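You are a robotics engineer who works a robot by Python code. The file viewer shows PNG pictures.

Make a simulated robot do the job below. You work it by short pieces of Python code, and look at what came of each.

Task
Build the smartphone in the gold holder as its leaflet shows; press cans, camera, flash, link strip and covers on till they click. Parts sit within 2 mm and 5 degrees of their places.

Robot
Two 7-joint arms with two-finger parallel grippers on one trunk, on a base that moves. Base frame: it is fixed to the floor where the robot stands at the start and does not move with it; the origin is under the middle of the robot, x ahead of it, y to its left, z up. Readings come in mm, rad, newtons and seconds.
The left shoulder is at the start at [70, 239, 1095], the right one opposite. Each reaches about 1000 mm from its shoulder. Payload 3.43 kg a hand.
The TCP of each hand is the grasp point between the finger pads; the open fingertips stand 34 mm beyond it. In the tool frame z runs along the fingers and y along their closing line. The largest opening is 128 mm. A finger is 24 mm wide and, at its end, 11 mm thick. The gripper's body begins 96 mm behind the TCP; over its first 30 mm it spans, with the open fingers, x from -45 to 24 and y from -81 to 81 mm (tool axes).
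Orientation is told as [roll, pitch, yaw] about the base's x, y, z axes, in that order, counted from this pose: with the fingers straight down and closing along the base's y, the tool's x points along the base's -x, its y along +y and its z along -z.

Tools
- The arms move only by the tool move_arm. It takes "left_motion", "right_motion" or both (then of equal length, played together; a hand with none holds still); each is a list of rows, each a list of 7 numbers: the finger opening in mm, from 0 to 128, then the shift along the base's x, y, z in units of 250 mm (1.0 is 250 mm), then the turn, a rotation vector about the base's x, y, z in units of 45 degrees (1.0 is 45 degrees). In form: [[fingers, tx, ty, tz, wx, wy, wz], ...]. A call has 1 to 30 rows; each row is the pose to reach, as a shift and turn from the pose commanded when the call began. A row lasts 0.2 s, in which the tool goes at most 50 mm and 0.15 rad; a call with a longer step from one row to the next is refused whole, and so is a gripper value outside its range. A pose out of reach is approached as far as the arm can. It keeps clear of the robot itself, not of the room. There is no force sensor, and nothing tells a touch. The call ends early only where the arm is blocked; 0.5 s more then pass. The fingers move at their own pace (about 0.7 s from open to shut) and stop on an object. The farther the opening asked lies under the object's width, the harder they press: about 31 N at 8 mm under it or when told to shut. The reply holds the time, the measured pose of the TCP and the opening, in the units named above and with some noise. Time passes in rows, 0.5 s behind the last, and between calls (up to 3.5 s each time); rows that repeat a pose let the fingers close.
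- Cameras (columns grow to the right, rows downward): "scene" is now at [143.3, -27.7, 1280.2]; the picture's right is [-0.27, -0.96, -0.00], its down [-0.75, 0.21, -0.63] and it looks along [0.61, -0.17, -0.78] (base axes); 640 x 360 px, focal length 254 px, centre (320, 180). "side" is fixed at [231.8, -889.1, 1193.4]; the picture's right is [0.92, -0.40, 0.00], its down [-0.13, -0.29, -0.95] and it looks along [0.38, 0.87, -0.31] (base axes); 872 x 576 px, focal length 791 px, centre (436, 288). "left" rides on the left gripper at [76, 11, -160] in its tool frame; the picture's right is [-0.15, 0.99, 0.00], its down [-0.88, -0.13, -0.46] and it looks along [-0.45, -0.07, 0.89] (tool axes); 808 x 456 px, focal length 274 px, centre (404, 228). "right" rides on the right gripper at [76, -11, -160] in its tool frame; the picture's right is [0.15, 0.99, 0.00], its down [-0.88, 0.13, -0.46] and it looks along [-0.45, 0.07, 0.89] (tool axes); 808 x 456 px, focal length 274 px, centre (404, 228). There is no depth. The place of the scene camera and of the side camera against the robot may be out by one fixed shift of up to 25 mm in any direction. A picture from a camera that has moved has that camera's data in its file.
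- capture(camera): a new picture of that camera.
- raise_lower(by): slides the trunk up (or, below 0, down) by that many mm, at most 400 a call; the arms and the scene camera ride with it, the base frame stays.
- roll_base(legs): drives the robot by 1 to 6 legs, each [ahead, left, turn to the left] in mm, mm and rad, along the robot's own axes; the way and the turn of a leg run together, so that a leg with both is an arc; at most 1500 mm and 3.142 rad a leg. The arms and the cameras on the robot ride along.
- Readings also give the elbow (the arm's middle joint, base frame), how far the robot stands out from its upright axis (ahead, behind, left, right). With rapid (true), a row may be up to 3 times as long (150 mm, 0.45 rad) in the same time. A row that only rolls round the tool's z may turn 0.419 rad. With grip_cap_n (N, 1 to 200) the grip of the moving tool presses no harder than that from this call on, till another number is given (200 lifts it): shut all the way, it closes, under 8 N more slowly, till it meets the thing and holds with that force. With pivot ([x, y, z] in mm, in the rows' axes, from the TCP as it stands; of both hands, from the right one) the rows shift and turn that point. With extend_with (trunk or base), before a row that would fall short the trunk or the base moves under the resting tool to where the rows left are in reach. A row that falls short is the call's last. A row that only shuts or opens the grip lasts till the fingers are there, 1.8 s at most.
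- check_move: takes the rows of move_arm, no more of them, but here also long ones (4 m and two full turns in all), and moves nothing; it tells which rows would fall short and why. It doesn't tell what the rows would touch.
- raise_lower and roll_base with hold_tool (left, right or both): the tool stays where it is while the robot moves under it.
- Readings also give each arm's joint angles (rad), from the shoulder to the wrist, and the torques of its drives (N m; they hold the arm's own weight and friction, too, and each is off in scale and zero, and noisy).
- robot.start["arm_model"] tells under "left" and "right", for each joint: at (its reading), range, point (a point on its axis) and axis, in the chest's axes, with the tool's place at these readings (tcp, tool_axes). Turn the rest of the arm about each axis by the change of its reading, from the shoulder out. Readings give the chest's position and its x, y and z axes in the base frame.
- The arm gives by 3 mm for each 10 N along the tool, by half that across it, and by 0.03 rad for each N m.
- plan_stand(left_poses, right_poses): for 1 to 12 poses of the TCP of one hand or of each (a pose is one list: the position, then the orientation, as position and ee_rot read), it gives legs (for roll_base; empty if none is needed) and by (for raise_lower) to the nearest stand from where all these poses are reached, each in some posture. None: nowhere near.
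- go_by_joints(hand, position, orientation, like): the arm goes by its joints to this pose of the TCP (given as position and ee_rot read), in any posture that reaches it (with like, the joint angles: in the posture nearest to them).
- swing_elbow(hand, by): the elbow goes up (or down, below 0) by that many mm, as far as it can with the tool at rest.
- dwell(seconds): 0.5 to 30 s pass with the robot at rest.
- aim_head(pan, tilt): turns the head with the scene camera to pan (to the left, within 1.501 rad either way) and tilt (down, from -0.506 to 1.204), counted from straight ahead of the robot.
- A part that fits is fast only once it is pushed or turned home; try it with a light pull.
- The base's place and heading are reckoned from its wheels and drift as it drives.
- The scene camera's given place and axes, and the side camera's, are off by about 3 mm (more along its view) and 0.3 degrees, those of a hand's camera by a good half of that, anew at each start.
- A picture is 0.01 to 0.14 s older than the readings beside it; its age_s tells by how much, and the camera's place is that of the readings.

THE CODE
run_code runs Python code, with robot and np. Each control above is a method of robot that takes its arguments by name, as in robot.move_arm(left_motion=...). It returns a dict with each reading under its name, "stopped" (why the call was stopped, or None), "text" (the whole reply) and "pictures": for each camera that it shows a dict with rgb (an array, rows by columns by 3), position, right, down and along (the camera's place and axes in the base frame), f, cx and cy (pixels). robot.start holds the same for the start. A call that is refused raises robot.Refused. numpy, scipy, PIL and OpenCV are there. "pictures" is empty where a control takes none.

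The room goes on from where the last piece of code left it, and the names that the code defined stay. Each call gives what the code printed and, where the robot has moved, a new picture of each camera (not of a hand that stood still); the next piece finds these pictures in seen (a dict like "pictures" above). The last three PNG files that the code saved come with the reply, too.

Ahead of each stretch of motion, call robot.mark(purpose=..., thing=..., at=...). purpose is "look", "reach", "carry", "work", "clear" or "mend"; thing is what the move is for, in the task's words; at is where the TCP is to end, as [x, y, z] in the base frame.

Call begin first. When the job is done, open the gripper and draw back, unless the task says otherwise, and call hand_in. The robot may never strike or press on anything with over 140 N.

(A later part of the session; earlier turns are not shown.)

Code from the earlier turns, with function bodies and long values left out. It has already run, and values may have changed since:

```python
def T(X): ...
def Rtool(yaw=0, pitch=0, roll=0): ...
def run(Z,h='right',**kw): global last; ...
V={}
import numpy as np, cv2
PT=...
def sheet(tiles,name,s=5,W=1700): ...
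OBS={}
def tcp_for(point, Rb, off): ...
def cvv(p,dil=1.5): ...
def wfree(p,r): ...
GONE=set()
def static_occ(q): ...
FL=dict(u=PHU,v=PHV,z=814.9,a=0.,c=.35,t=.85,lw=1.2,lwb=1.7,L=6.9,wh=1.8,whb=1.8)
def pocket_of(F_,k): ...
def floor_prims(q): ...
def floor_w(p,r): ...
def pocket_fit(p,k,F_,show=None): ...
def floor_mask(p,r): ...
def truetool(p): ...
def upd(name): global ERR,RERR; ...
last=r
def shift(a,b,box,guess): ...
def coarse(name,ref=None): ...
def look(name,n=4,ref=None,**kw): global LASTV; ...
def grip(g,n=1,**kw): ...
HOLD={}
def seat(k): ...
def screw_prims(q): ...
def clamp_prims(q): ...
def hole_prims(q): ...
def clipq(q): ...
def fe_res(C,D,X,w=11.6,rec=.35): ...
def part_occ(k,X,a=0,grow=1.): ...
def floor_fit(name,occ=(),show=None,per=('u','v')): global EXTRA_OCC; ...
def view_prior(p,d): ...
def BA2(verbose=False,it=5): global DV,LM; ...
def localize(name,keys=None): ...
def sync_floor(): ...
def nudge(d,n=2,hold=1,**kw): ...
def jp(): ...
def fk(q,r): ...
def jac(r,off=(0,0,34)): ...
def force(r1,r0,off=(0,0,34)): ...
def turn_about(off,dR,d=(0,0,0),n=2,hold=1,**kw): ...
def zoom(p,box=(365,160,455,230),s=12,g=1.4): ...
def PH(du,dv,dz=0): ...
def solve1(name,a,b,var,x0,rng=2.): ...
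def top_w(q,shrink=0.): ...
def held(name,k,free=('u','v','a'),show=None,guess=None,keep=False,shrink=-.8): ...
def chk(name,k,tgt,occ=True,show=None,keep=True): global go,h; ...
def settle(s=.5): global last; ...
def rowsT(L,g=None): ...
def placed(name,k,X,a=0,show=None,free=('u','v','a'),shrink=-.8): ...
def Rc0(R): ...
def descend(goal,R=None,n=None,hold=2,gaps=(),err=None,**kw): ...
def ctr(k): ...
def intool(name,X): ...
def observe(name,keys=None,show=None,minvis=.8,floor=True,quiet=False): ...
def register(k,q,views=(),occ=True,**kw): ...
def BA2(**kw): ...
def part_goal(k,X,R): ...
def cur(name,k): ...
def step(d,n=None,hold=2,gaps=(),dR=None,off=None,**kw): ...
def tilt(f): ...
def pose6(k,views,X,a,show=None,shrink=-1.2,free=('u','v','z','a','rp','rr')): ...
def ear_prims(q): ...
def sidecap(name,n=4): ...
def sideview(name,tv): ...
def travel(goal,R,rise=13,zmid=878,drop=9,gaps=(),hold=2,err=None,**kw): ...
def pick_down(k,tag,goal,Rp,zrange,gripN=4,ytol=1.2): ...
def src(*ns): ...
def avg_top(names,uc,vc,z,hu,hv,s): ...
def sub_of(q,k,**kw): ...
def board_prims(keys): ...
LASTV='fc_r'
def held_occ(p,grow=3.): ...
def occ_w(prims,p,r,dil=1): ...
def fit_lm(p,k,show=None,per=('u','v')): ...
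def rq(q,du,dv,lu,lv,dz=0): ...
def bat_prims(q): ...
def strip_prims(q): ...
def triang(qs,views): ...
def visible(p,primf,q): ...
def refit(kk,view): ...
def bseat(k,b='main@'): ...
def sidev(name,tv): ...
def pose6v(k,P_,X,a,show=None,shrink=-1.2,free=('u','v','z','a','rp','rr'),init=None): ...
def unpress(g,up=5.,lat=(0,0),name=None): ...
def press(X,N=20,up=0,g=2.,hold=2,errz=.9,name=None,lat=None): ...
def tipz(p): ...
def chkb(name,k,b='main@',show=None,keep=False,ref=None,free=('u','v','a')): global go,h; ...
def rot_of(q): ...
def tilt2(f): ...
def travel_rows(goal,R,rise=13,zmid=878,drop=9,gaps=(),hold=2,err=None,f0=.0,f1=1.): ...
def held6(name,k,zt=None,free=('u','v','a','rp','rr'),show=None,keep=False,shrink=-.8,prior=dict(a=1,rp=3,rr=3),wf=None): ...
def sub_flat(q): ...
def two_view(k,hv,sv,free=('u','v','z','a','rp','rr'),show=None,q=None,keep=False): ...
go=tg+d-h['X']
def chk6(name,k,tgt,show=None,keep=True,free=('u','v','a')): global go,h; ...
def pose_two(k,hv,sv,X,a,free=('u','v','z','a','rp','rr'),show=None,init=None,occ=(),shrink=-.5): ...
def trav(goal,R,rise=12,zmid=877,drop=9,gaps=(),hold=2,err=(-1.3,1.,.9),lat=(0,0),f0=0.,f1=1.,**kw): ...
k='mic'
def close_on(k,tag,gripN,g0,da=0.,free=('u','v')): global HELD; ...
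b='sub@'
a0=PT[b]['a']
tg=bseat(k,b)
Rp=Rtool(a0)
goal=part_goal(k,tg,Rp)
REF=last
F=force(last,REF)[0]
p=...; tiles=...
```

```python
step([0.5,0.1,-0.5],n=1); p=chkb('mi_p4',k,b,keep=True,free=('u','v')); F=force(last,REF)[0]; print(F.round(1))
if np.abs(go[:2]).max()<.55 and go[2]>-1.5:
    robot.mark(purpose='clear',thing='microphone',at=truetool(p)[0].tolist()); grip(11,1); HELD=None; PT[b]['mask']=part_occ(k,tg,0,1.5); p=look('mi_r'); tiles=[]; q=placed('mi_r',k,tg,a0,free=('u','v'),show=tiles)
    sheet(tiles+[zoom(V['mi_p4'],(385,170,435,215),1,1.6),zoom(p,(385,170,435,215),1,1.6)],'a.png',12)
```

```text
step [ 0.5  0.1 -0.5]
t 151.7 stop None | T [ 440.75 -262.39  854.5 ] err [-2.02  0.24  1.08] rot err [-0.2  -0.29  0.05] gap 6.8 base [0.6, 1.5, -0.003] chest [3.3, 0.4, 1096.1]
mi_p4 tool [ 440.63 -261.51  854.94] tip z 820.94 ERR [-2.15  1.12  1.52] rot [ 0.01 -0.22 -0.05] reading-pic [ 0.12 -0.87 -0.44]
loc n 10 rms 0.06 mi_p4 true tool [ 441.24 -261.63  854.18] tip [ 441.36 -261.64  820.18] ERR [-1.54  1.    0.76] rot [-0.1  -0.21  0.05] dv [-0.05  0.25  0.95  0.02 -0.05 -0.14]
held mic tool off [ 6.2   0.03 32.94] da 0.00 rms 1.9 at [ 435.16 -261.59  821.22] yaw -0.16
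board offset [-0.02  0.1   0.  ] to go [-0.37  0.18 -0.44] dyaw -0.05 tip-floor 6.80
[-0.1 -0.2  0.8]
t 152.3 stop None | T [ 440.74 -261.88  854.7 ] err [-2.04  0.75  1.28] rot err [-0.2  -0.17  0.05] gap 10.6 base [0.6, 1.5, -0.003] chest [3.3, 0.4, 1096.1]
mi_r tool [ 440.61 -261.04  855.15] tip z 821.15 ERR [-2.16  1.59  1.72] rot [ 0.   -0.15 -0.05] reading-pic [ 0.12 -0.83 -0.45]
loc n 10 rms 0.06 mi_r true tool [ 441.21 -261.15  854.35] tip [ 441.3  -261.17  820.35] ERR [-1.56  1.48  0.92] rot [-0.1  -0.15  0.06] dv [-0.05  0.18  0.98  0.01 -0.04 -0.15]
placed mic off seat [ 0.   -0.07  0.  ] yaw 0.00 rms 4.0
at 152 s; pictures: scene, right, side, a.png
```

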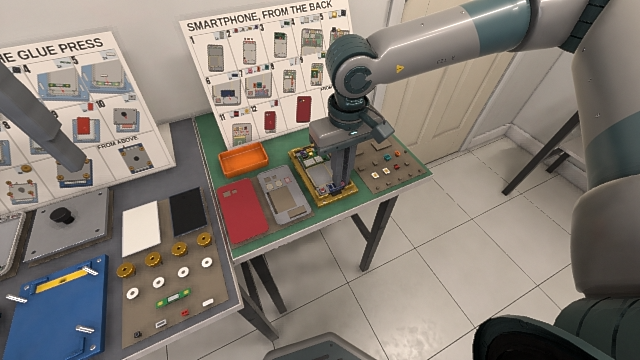

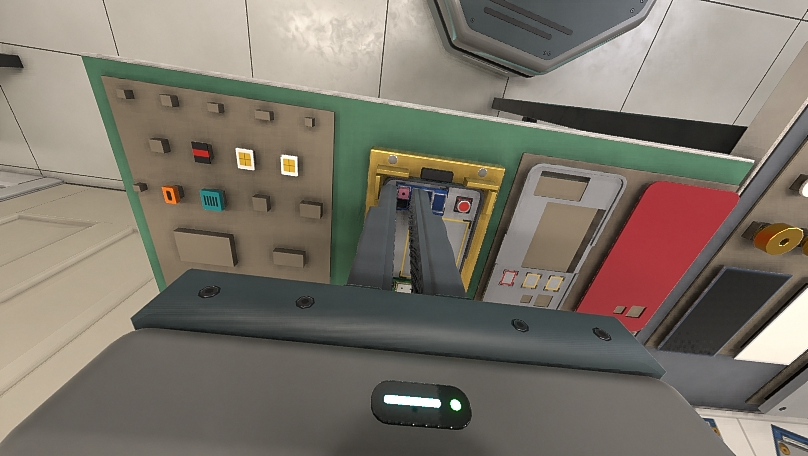

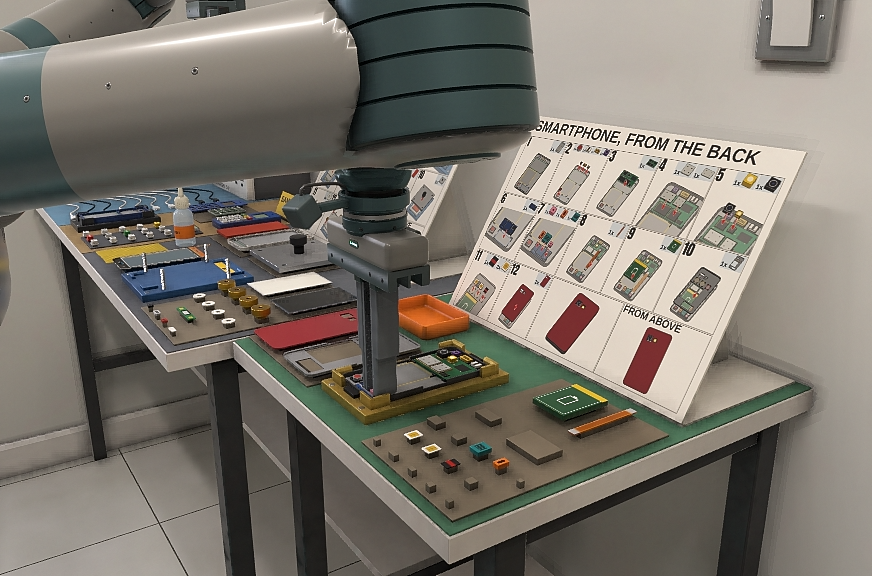

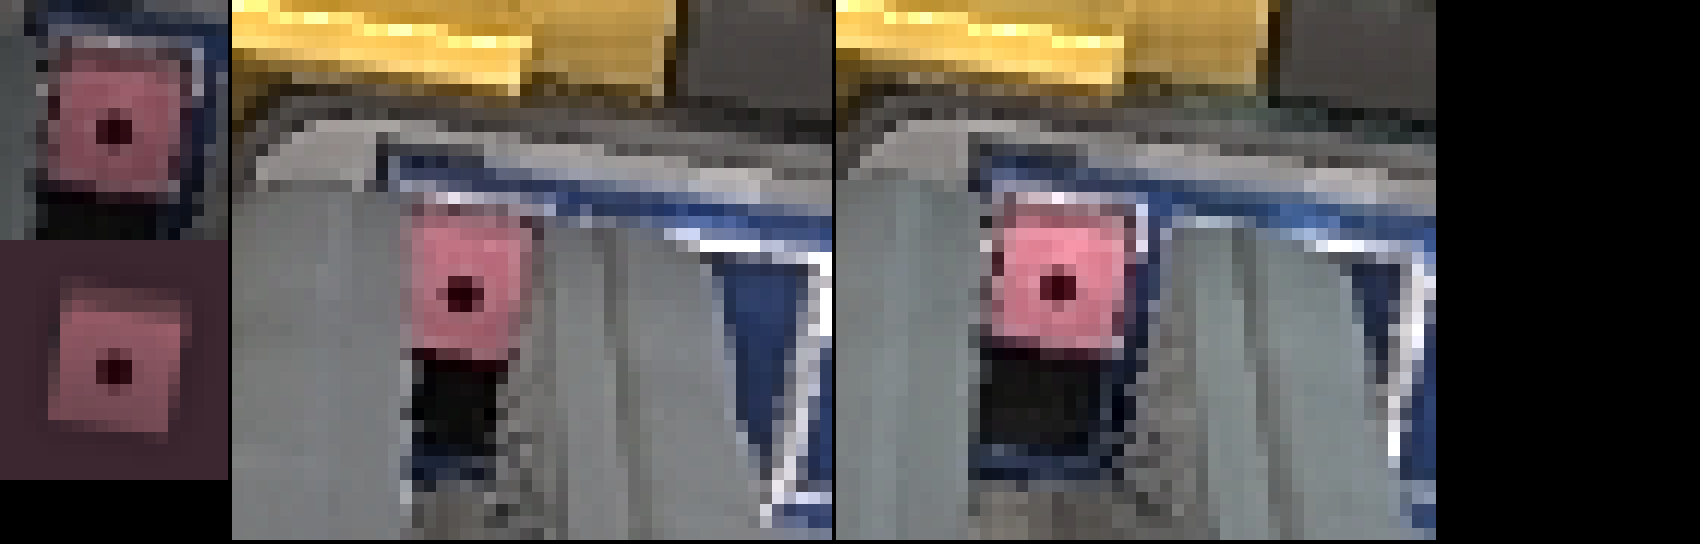

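```python
register(k,q,['mi_r']); SBMASK=part_occ(k,tg,0,.5); PT[b]['mask']=SBMASK; TG={'mic':tg}
k='usb'; Rp=Rtool(-.3); goal=tcp_for(ctr(k),Rp,[2,0,33.3])
robot.mark(purpose='reach',thing='USB port',at=goal.tolist())
trav(goal+[0,0,5.5],Rp,rise=13,gaps=[(4,14.5)],err=(-1.7,.6,.6)); p=look('us_h',ref='mi_h'); print('in tool',intool('us_h',ctr(k)).round(2)); sidecap('side24')
tiles=[]; q6=pose6v('mic',[cvv(V['mi_r'],dil=0),cvv(V['us_h'],dil=0),sidev('side24','us_h')],TG['mic'],a0,show=tiles,shrink=-.5); sheet(tiles,'a.png',10)
```

```text
{'mic@': (0.01, -0.03)}
rows 11
t 154.6 stop None | T [ 466.74 -439.79  853.5 ] err [-1.56  0.71  1.32] rot err [-0.2  -0.17  0.14] gap 14.6 base [0.6, 1.5, -0.003] chest [4.0, -0.4, 1094.4]
us_h tool [ 466.19 -440.11  852.28] tip z 818.28 ERR [-2.11  0.39  0.11] rot [-0.02 -0.03  0.29] reading-pic [0.55 0.32 1.22]
loc n 15 rms 0.08 us_h true tool [ 466.69 -440.15  852.99] tip [ 466.66 -440.11  818.99] ERR [-1.61  0.35  0.81] rot [-0.01  0.04  0.16] dv [-0.02  0.96 -0.4   0.07 -0.04  0.13]
in tool [ 2.06  0.2  39.01]
mic off [-0.02 -0.07  0.14] yaw 0.3 pitch 0.0 roll 0.5 rms 3.98
at 155 s; pictures: scene, right, side, a.png
```

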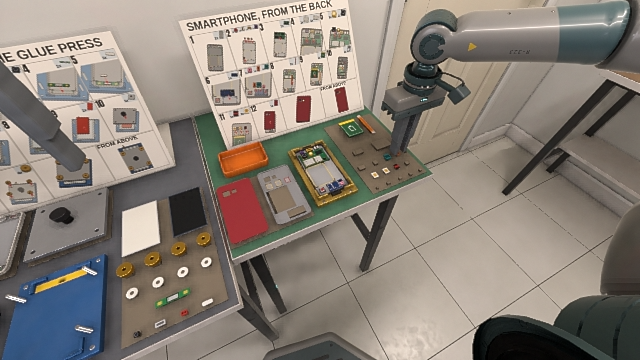

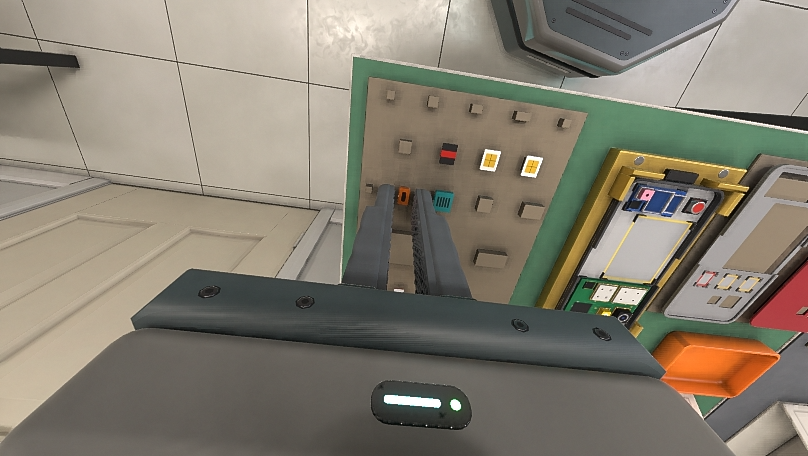

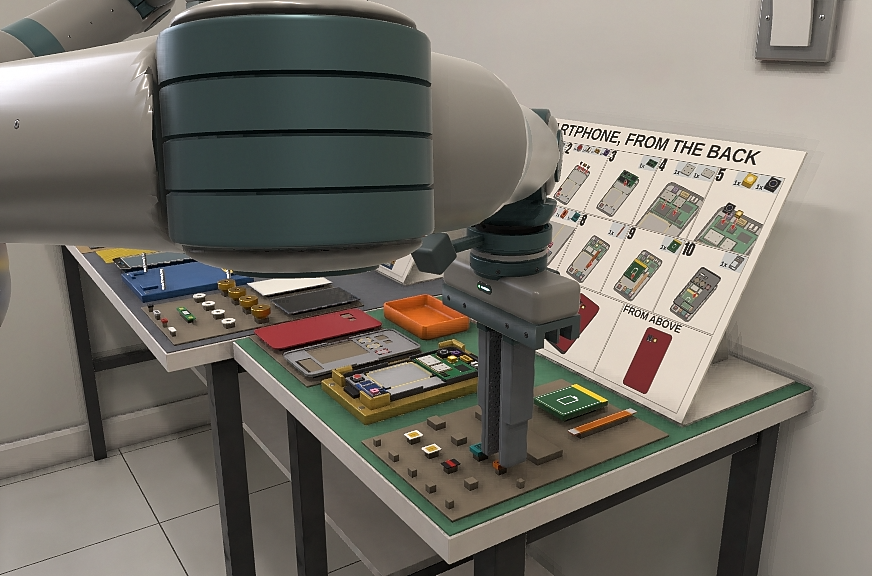

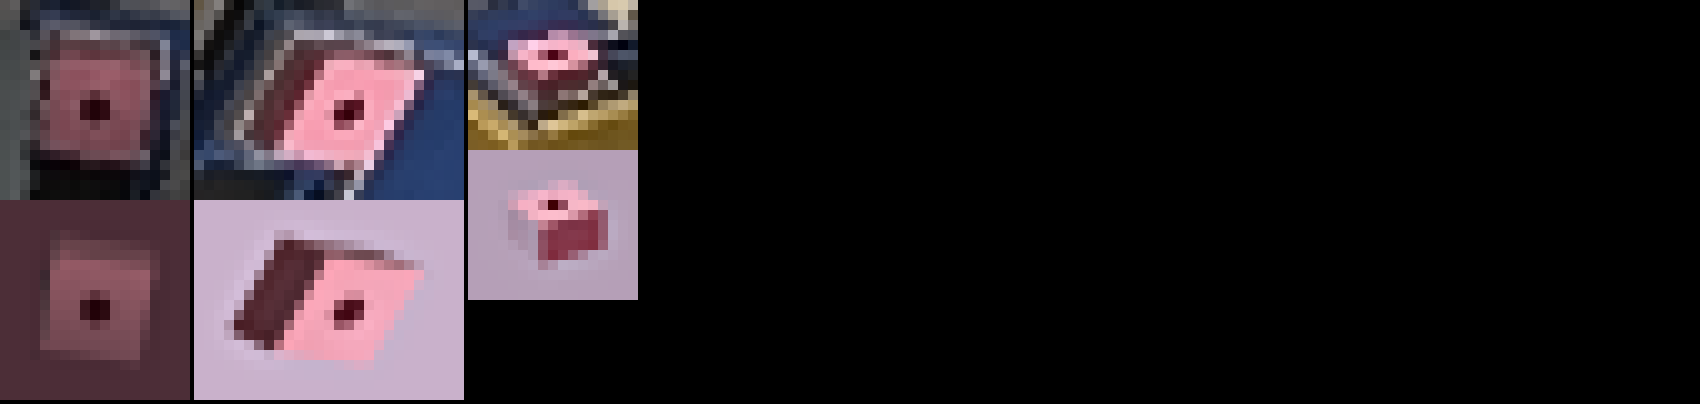

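```python
tiles=[]; p=pick_down(k,'us',goal,Rp,(32.5,34.05),gripN=4,ytol=1.3)
if p is not None and abs(HOLD[k]['off'][1])<.4 and 6.5<last['right_finger_gap']<9:
    tg=bseat(k,b); TG[k]=tg; Rp=Rtool(a0); goal=part_goal(k,tg,Rp); print(tg,T(goal))
    robot.mark(purpose='carry',thing='USB port',at=goal.tolist())
    trav(goal+[0,0,5.3],Rp,zmid=880,drop=11,err=(-1.2,1.3,.8)); p=chkb('us_p1',k,b,show=tiles,ref='sb_r',free=('u','v')); jp(); REF=last
sheet(tiles+[zoom(V[LASTV],(360,150,460,220),1,1.5)],'a.png',9)
```

```text
step [-0.09  0.25 -5.71]
t 155.7 stop None | T [ 465.09 -439.91  847.5 ] err [-3.12  0.35  1.04] rot err [-0.12 -0.13  0.3 ] gap 14.6 base [0.6, 1.5, -0.003] chest [4.1, -0.4, 1094.4]
us_d tool [ 466.04 -439.59  848.42] tip z 814.42 ERR [-2.17  0.67  1.95] rot [ 0.11 -0.01  0.31] reading-pic [-0.95 -0.33 -0.92]
loc n 13 rms 0.10 us_d true tool [ 466.26 -439.98  846.73] tip [ 466.23 -439.96  812.73] ERR [-1.95  0.28  0.26] rot [0.04 0.09 0.3 ] dv [-0.25 -0.3   1.58  0.11 -0.06 -0.02]
in tool [ 1.63  0.06 32.75]
t 156.6 stop None | T [ 466.57 -439.56  847.3 ] err [-1.64  0.7   0.84] rot err [-0.06  0.1  -0.04] gap 6.8 base [0.6, 1.5, -0.003] chest [4.0, -0.4, 1094.4]
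[1.812, 1.052, -1.92, 2.0, -1.522, 1.395, -2.384] [18.39, -3.73, 9.1, -1.04, 0.06, -0.14, 0.01] [303.3, -598.2, 1143.4]
us_g tool [ 465.7  -439.29  846.15] tip z 812.15 ERR [-2.52  0.97 -0.31] rot [ 0.11  0.05 -0.05] reading-pic [ 0.87 -0.27  1.15]
loc n 14 rms 0.10 us_g true tool [ 466.55 -439.15  846.54] tip [ 466.47 -439.08  812.54] ERR [-1.66  1.11  0.07] rot [ 0.11  0.17 -0.1 ] dv [ 0.07  1.33  0.06  0.13 -0.01  0.05]
in tool [ 1.87 -0.83 32.56]
held usb tool off [ 1.38  0.01 32.56] da 0.00 rms 2.1 at [ 465.1  -439.06  813.98] yaw -0.56
[ 439.56135826 -233.83774322  820.78901272] [ 440.9406647  -233.85502046  853.35215285]
rows 12
t 159.4 stop None | T [ 441.07 -233.21  859.4 ] err [-1.07  1.95  1.55] rot err [-0.14 -0.29  0.11] gap 6.8 base [0.6, 1.5, -0.003] chest [3.9, -0.0, 1094.2]
us_p1 tool [ 440.09 -234.67  859.18] tip z 825.18 ERR [-2.05  0.49  1.32] rot [-0.01 -0.1   0.  ] reading-pic [0.98 1.46 0.22]
loc n 9 rms 0.04 us_p1 true tool [ 440.6  -234.12  859.24] tip [ 440.7  -234.12  825.24] ERR [-1.54  1.03  1.39] rot [-0.08 -0.18  0.14] dv [ 0.48  0.33  0.2  -0.07 -0.   -0.15]
held usb tool off [ 1.34  0.03 32.56] da 0.00 rms 2.4 at [ 439.36 -234.09  826.68] yaw -0.08
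board offset [ 0.02 -0.07  0.  ] to go [ 0.22  0.18 -5.89] dyaw -0.14 tip-floor 11.86
[1.82, 0.668, -1.873, 2.217, -1.506, 1.339, -1.801] [21.67, -0.89, 7.76, -1.19, -0.05, -0.2, 0.07] [416.9, -482.2, 1171.2]
at 159 s; pictures: scene, right, side, a.png
```

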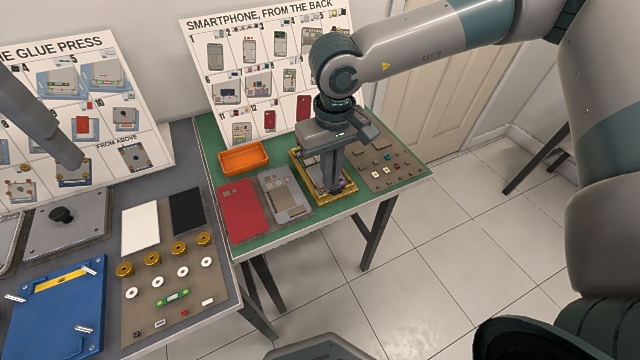

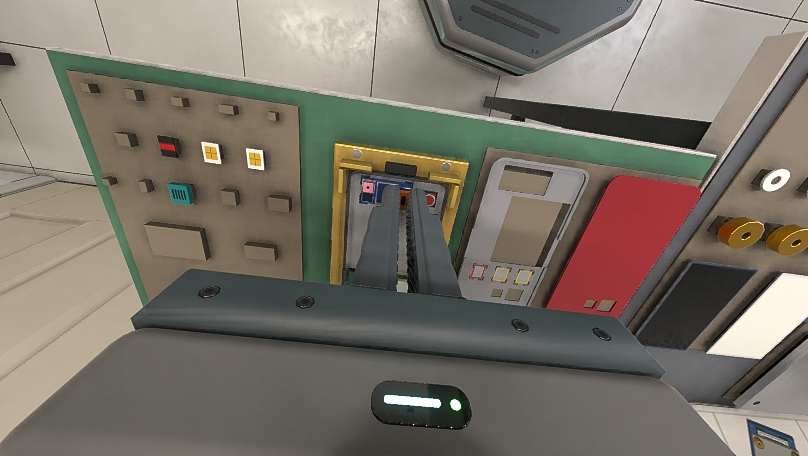

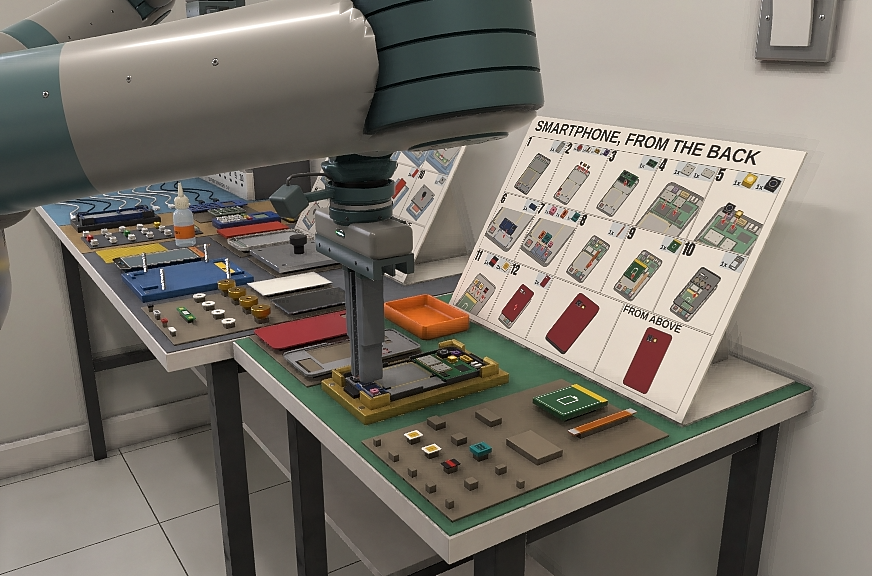

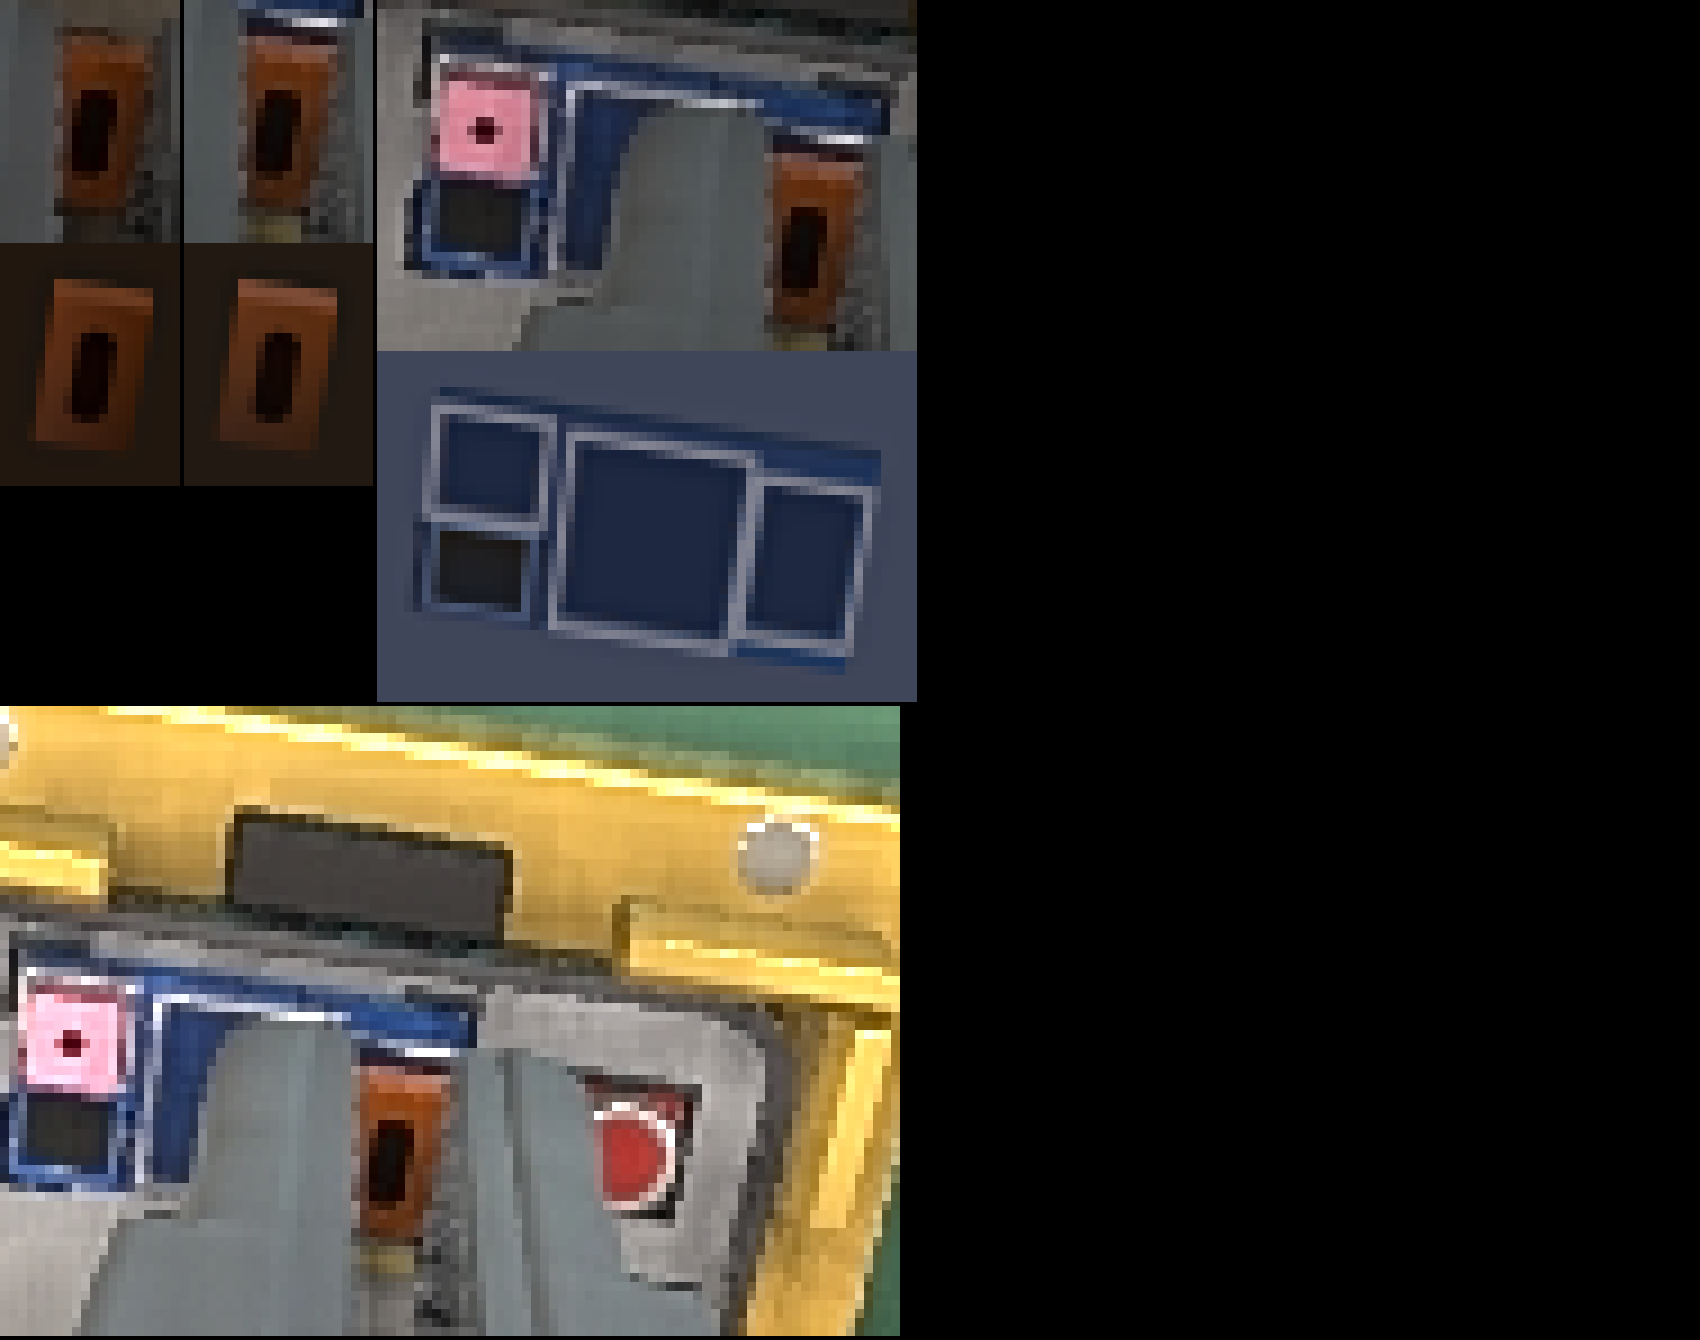

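```python
step([0.2,0.15,-3.5],n=2); p=chkb('us_p2',k,b,keep=True,free=('u','v')); print(force(last,REF)[0].round(1))
```

```text
step [ 0.2   0.15 -3.5 ]
t 160.3 stop None | T [ 441.28 -234.36  855.9 ] err [-1.06  0.65  1.55] rot err [-0.14 -0.29  0.11] gap 6.7 base [0.6, 1.5, -0.003] chest [3.9, -0.0, 1094.2]
us_p2 tool [ 439.96 -234.35  855.74] tip z 821.74 ERR [-2.38  0.66  1.39] rot [-0.06 -0.08  0.1 ] reading-pic [ 1.32 -0.01  0.16]
loc n 9 rms 0.03 us_p2 true tool [ 441.04 -234.6   855.73] tip [ 441.14 -234.6   821.73] ERR [-1.3   0.4   1.37] rot [-0.08 -0.18  0.11] dv [-0.32  0.61  0.48 -0.1  -0.03 -0.03]
held usb tool off [ 1.32  0.02 32.56] da 0.00 rms 2.3 at [ 439.8  -234.57  823.16] yaw -0.10
board offset [-0.01 -0.01  0.  ] to go [-0.26  0.72 -2.37] dyaw -0.11 tip-floor 8.34
[-0.3  0.3  0.1]
at 160 s; pictures: scene, right, side
```

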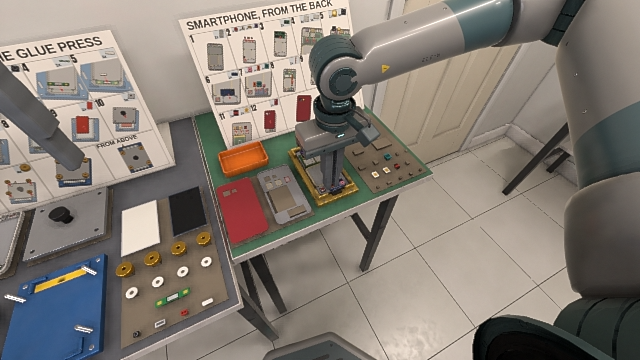

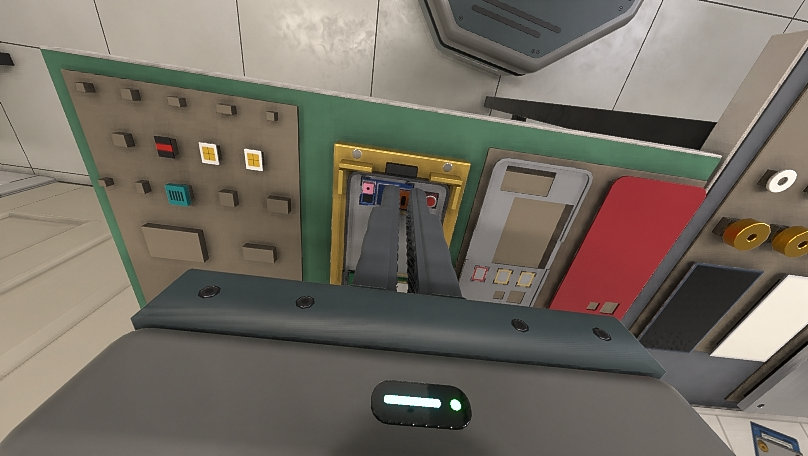

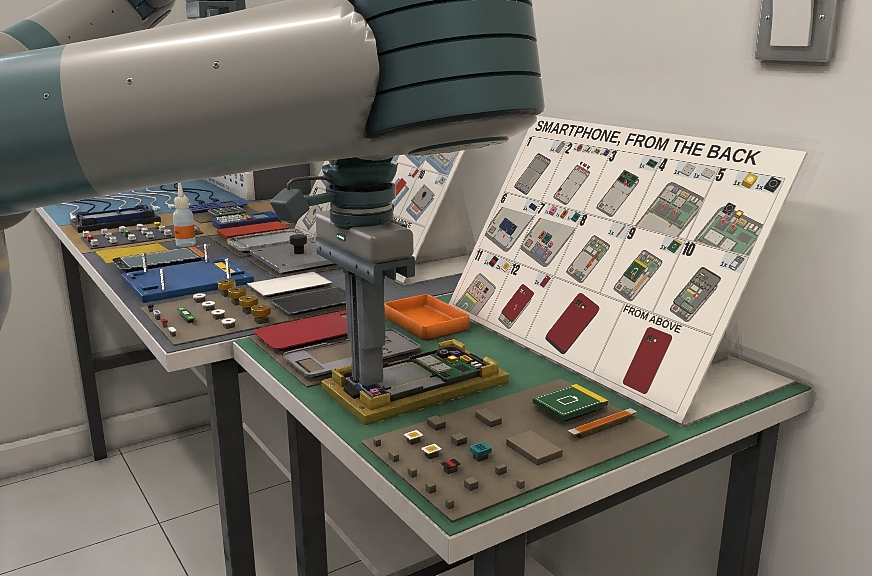

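```python
def slide_in(d,dz,hold=2): return run(rowsT([[d[0],d[1],-.1],[d[0],d[1],dz]]+[[d[0],d[1],dz]]*hold))
slide_in((-.2,.55),-1.4); p=chkb('us_p3',k,b,keep=True,free=('u','v')); F=force(last,REF)[0]; print(F.round(1))
if np.abs(go[:2]).max()<.55 and go[2]>-1.5:
    robot.mark(purpose='clear',thing='USB port',at=truetool(p)[0].tolist()); grip(12,1); HELD=None; PT[b]['mask']=SBMASK+part_occ(k,tg,0,1.5); p=look('us_r'); tiles=[]; q=placed('us_r',k,tg,a0,free=('u','v'),show=tiles)
    sheet(tiles+[zoom(V['us_p3'],(385,170,435,215),1,1.6),zoom(p,(385,170,435,215),1,1.6)],'a.png',12)
```

```text
t 161.2 stop None | T [ 440.68 -232.53  854.6 ] err [-1.46  1.93  1.65] rot err [-0.14 -0.29  0.11] gap 6.7 base [0.6, 1.5, -0.003] chest [4.0, -0.1, 1094.2]
us_p3 tool [ 439.67 -234.18  854.  ] tip z 820.00 ERR [-2.47  0.27  1.05] rot [-0.12 -0.21  0.11] reading-pic [1.01 1.66 0.6 ]
loc n 9 rms 0.10 us_p3 true tool [ 440.24 -233.42  854.23] tip [ 440.37 -233.4   820.24] ERR [-1.9   1.04  1.28] rot [-0.05 -0.22  0.14] dv [ 0.46  0.62  0.1  -0.03  0.07  0.  ]
held usb tool off [ 1.33  0.02 32.56] da 0.00 rms 2.4 at [ 439.03 -233.37  821.67] yaw -0.07
board offset [-0.16 -0.01  0.  ] to go [ 0.37 -0.48 -0.88] dyaw -0.14 tip-floor 6.85
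[-0.8  0.9 -0.9]
t 162.0 stop None | T [ 440.98 -232.58  854.8 ] err [-1.16  1.87  1.85] rot err [-0.14 -0.17  0.11] gap 11.7 base [0.6, 1.5, -0.003] chest [4.0, -0.0, 1094.2]
us_r tool [ 439.99 -234.28  854.32] tip z 820.32 ERR [-2.15  0.18  1.37] rot [-0.14 -0.15  0.14] reading-pic [0.99 1.7  0.48]
loc n 8 rms 0.12 us_r true tool [ 440.66 -233.39  854.52] tip [ 440.73 -233.39  820.52] ERR [-1.49  1.07  1.57] rot [-0.08 -0.13  0.14] dv [0.63 0.83 0.18 0.01 0.05 0.03]
placed usb off seat [-0.23  0.08  0.  ] yaw 0.00 rms 4.4
at 162 s; pictures: scene, right, side, a.png
```

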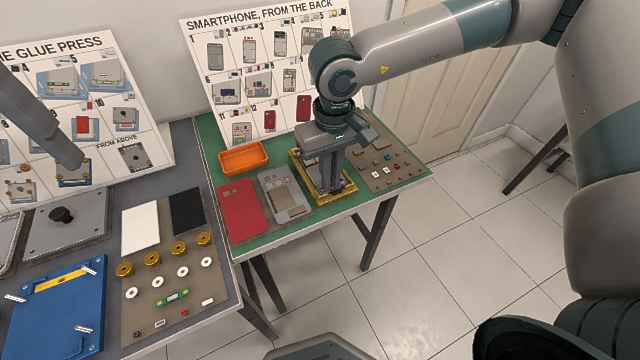

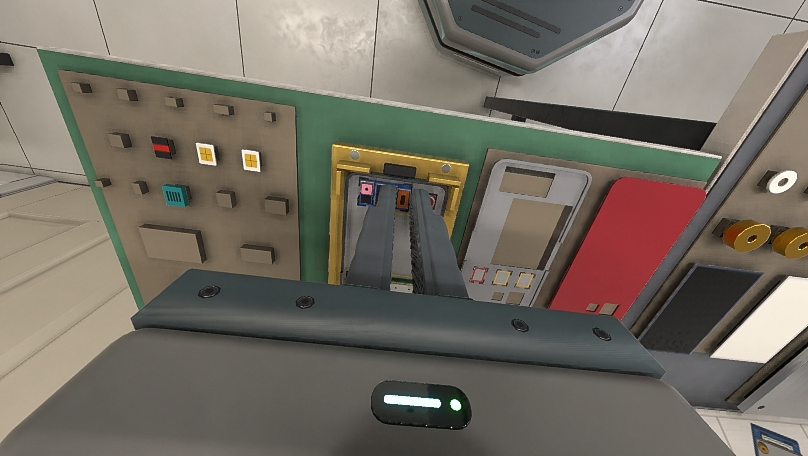

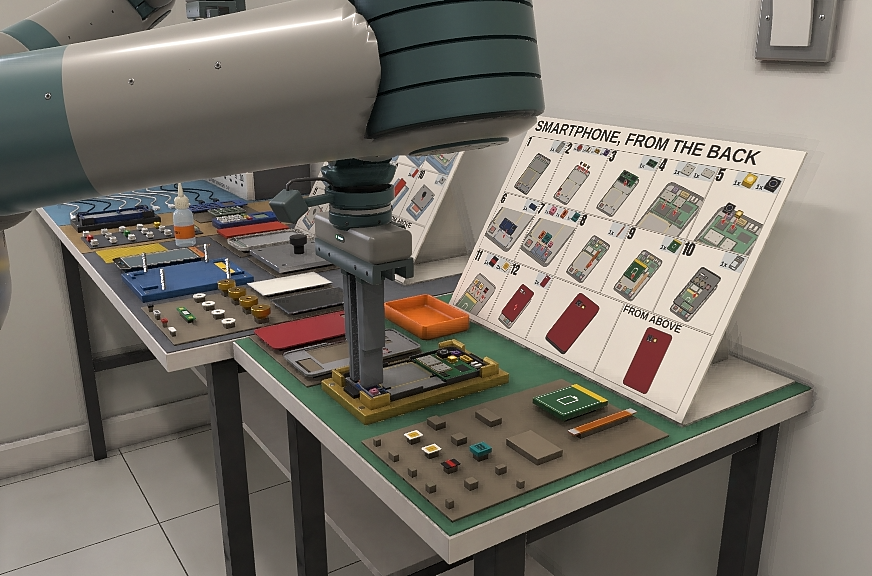

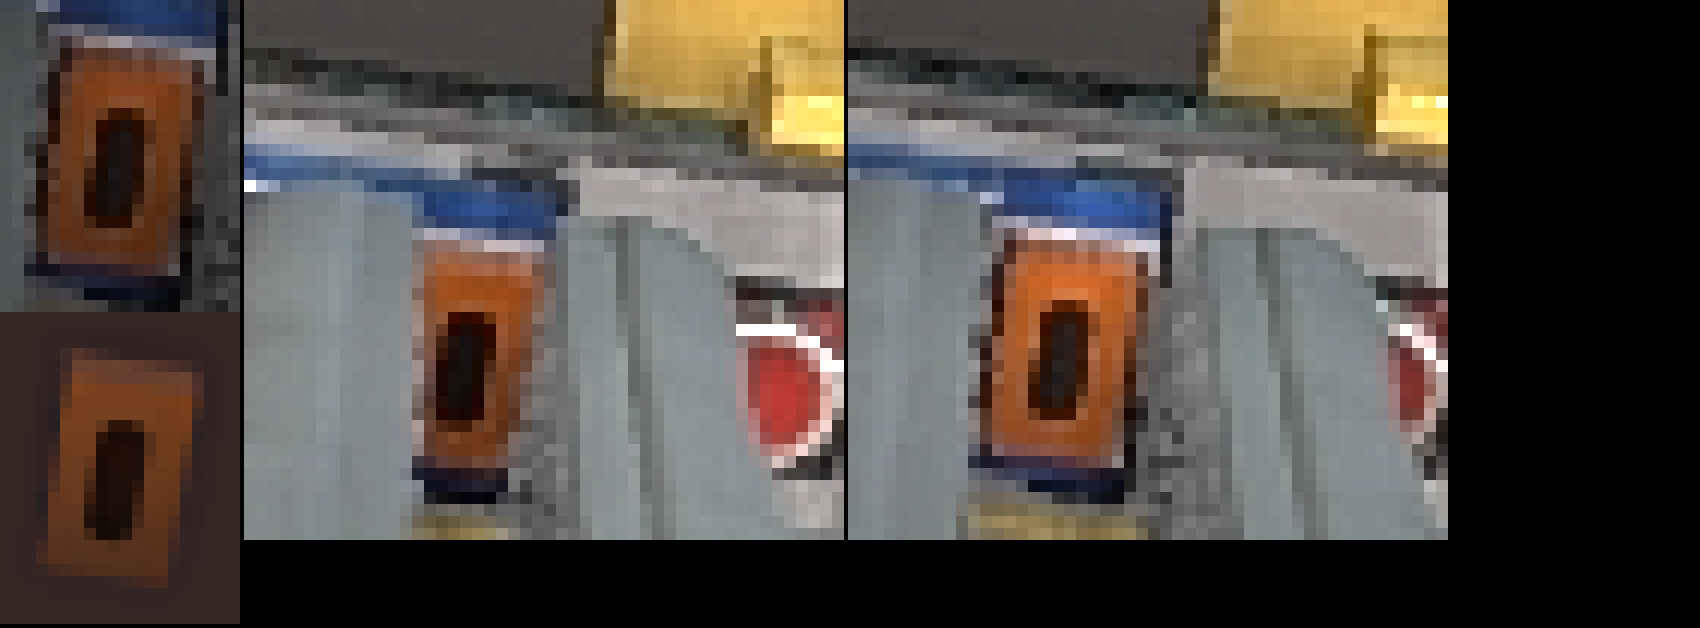

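```python
register(k,q,['us_r']); SBMASK=SBMASK+part_occ(k,tg,0,.5); PT[b]['mask']=SBMASK
k='spk'; Rp=Rtool(-.3); goal=tcp_for(ctr(k),Rp,[1,0,33.75])
robot.mark(purpose='reach',thing='speaker',at=goal.tolist())
trav(goal+[0,0,5.5],Rp,rise=13,gaps=[(4,20.)],err=(-1.7,.6,.6)); GONE.update(['sub@','mic@','usb@']); p=look('sp_h',ref='us_h'); GONE.difference_update(['sub@','mic@','usb@']); print('in tool',intool('sp_h',ctr(k)).round(2)); sidecap('side25')
tiles=[]; q6=pose6v('usb',[cvv(V['us_r'],dil=0),cvv(V['sp_h'],dil=0),sidev('side25','sp_h')],TG['usb'],a0,show=tiles,shrink=-.5)
for n in ['sp_h','us_h']:
    a=fit_lm(cvv(V[n]),b,tiles,per=('u','v','a')); print(n,'sub board',round(a['u']-PT[b]['u'],2),round(a['v']-PT[b]['v'],2),round(a['a'],2))
    q_=placed(n,'mic',ctr('mic@'),a0,free=('u','v'))
sheet(tiles,'a.png',8)
```

```text
{'usb@': (-0.02, -0.01)}
rows 11
t 164.2 stop None | T [ 465.34 -409.4   854.5 ] err [-2.01  0.12  1.88] rot err [-0.14 -0.17  0.2 ] gap 19.9 base [0.6, 1.5, -0.003] chest [3.3, -0.8, 1091.2]
sp_h tool [ 465.61 -409.33  853.4 ] tip z 819.40 ERR [-1.74  0.19  0.78] rot [-0.1  -0.06  0.22] reading-pic [-0.27 -0.07  1.1 ]
loc n 12 rms 0.07 sp_h true tool [ 465.85 -409.23  853.5 ] tip [ 465.82 -409.2   819.5 ] ERR [-1.5   0.29  0.88] rot [-0.02  0.04  0.21] dv [-0.17  0.53  0.03  0.08  0.07  0.04]
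in tool [ 1.17  0.27 39.53]
usb off [-0.37  0.08  0.25] yaw -0.2 pitch 0.3 roll -1.6 rms 4.69
sp_h sub board -0.26 0.04 0.12
placed mic off seat [-0.19  0.48  0.  ] yaw 0.00 rms 4.6
us_h sub board -0.05 -0.11 -0.38
placed mic off seat [0.03 0.15 0.  ] yaw 0.00 rms 5.7
at 164 s; pictures: scene, right, side, a.png
```

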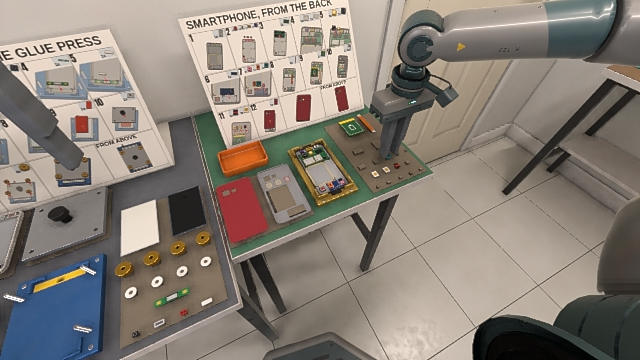

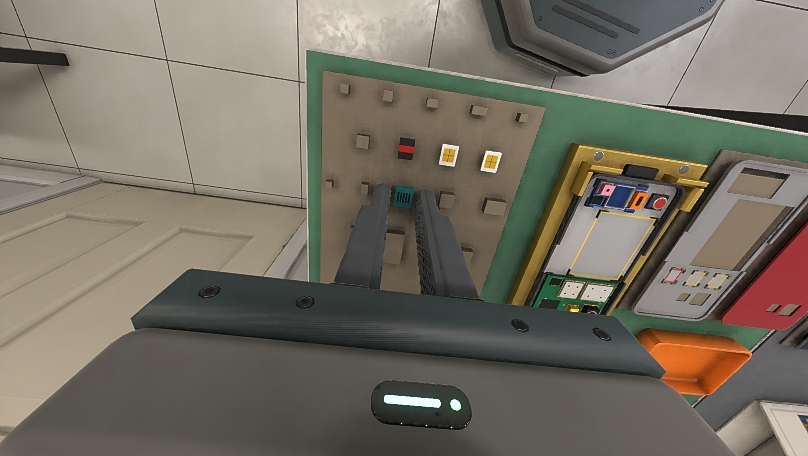

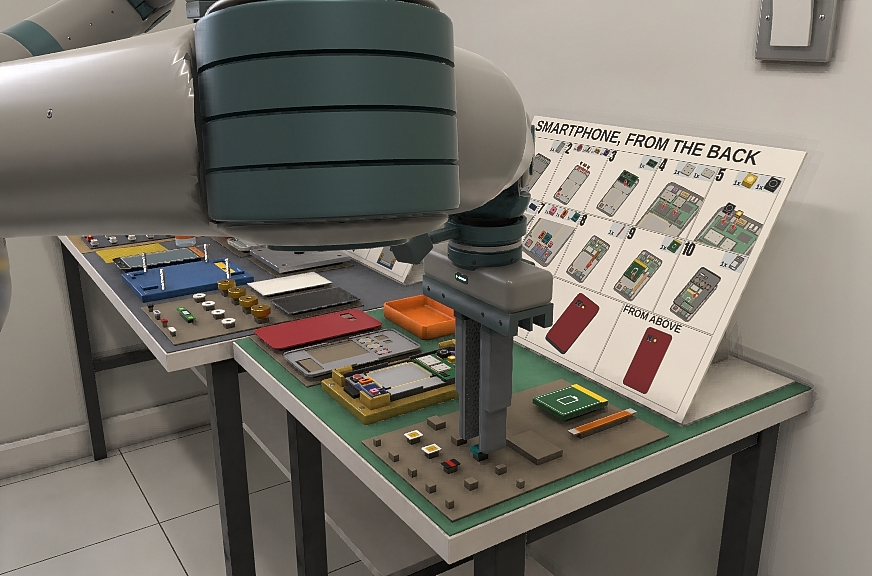

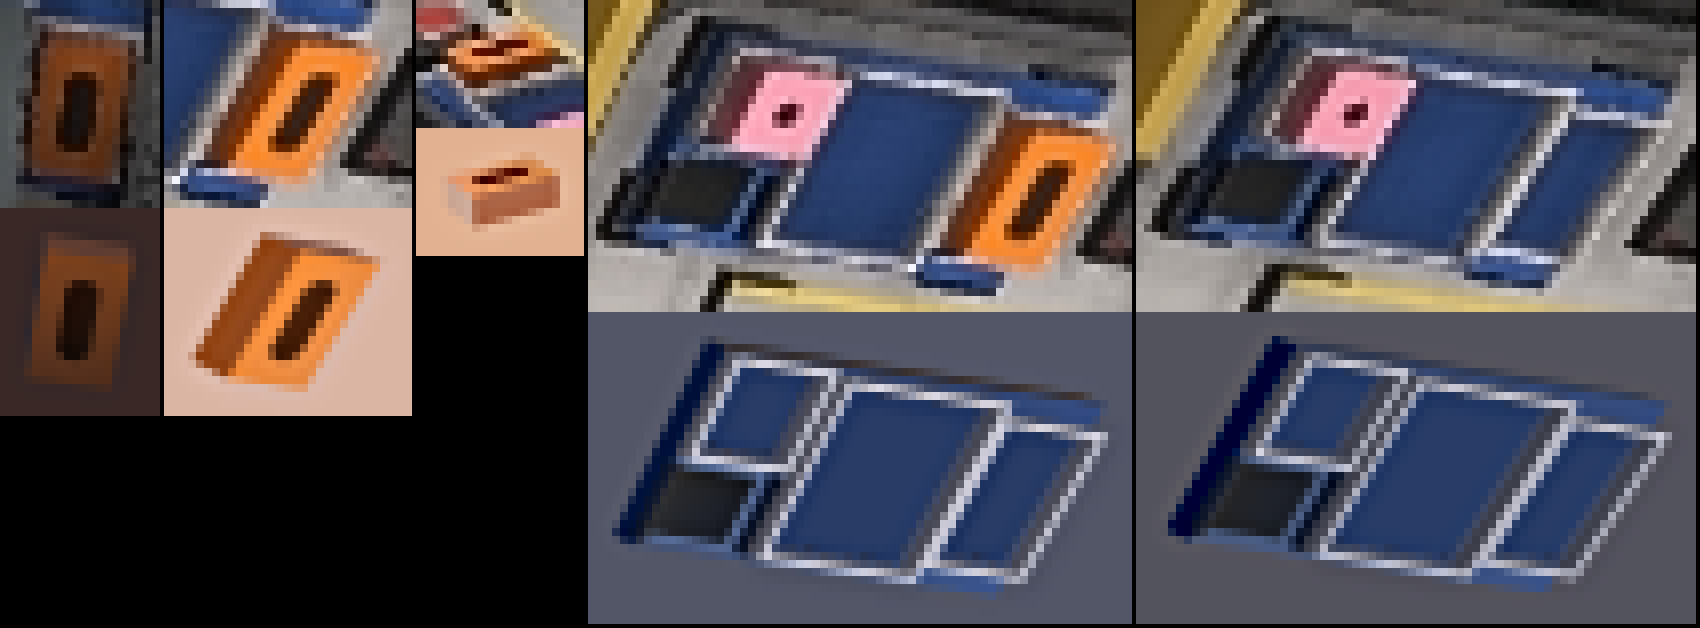

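```python
def shift_lm(kk,d,a=None):
    PT[kk].update(u=PT[kk]['u']+d[0],v=PT[kk]['v']+d[1],z=PT[kk]['z']+(d[2] if len(d)>2 else 0)); LM[kk]=ctr(kk); OBS[kk]={}
    if a is not None: PT[kk]['a']=a
shift_lm(b,(-.22,.15),.1); shift_lm('mic@',(-.24,.3,.15)); PT['usb@'].update(zip('uvz',TG['usb']+[-.35,.08,.2])); LM['usb@']=ctr('usb@'); OBS['usb@']={}; a0=.1
tiles=[]; goal=tcp_for(ctr(k),Rp,[1,0,33.95]); p=pick_down(k,'sp',goal,Rp,(33.0,34.25),gripN=4,ytol=1.3)
if p is not None and abs(HOLD[k]['off'][1])<.4 and 12.5<last['right_finger_gap']<15:
    tg=bseat(k,b); TG[k]=tg; Rp=Rtool(a0); goal=part_goal(k,tg,Rp); print(tg,T(goal))
    robot.mark(purpose='carry',thing='speaker',at=goal.tolist())
    trav(goal+[0,0,5.5],Rp,zmid=880,drop=11,err=(-1.4,1.0,1.1)); p=chkb('sp_p1',k,b,show=tiles,ref='us_r',free=('u','v')); jp(); REF=last
sheet(tiles+[zoom(V[LASTV],(360,150,460,220),1,1.5)],'a.png',9)
```

```text
step [-0.2   0.31 -5.58]
t 165.3 stop None | T [ 466.31 -409.06  847.1 ] err [-0.84  0.15  0.06] rot err [-0.25  0.04 -0.05] gap 19.9 base [0.6, 1.5, -0.003] chest [3.3, -0.8, 1091.1]
sp_d tool [ 466.6  -407.37  847.77] tip z 813.77 ERR [-0.55  1.84  0.72] rot [-0.03  0.01 -0.13] reading-pic [-0.29 -1.69 -0.67]
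loc n 15 rms 0.07 sp_d true tool [ 466.11 -408.36  847.65] tip [ 466.08 -408.32  813.65] ERR [-1.05  0.85  0.61] rot [ 0.04  0.09 -0.07] dv [-1.21 -0.39 -0.18  0.07  0.1  -0.01]
in tool [ 1.42 -0.61 33.68]
t 166.1 stop None | T [ 466.23 -408.95  847.1 ] err [-0.92  0.26  0.06] rot err [-0.14  0.16 -0.05] gap 13.7 base [0.6, 1.5, -0.003] chest [3.3, -0.8, 1091.1]
[1.831, 1.002, -1.934, 2.04, -1.513, 1.381, -2.297] [18.42, -3.69, 8.31, -1.2, 0.08, -0.1, 0.05] [320.2, -586.0, 1148.9]
sp_g tool [ 466.56 -407.28  847.76] tip z 813.76 ERR [-0.59  1.94  0.72] rot [ 0.01  0.1  -0.12] reading-pic [-0.33 -1.67 -0.66]
loc n 14 rms 0.07 sp_g true tool [ 466.08 -408.31  847.63] tip [ 465.97 -408.24  813.63] ERR [-1.07  0.9   0.58] rot [ 0.1   0.22 -0.07] dv [-1.32 -0.29 -0.15  0.1   0.11  0.  ]
in tool [ 1.32 -0.69 33.66]
held spk tool off [ 0.56  0.11 33.65] da 0.00 rms 3.4 at [ 465.42 -408.13  813.98] yaw -0.58
[ 439.30476508 -246.96880079  820.82771892] [ 439.86384565 -247.07610383  854.48067893]
rows 10
t 168.2 stop None | T [ 439.8  -246.89  859.8 ] err [-1.46  1.19  0.92] rot err [-0.08 -0.11 -0.26] gap 13.8 base [0.6, 1.5, -0.003] chest [3.2, 1.0, 1093.0]
sp_p1 tool [ 439.55 -246.3   860.03] tip z 826.03 ERR [-1.71  1.77  1.15] rot [ 0.09  0.03 -0.22] reading-pic [ 0.25 -0.59 -0.23]
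loc n 7 rms 0.03 sp_p1 true tool [ 439.51 -247.42  859.97] tip [ 439.5  -247.38  825.97] ERR [-1.75  0.65  1.09] rot [-0.02  0.01 -0.21] dv [-0.82 -0.21 -0.04 -0.   -0.09 -0.06]
held spk tool off [ 0.55  0.09 33.65] da 0.00 rms 4.0 at [ 438.96 -247.3   826.32] yaw -0.11
board offset [ 0.24 -0.6   0.  ] to go [ 0.59 -0.28 -5.49] dyaw 0.21 tip-floor 12.58
[1.824, 0.702, -1.881, 2.22, -1.506, 1.339, -1.833] [21.28, -1.34, 7.66, -0.99, -0.05, -0.21, 0.08] [412.7, -493.8, 1173.3]
at 168 s; pictures: scene, right, side, a.png
```

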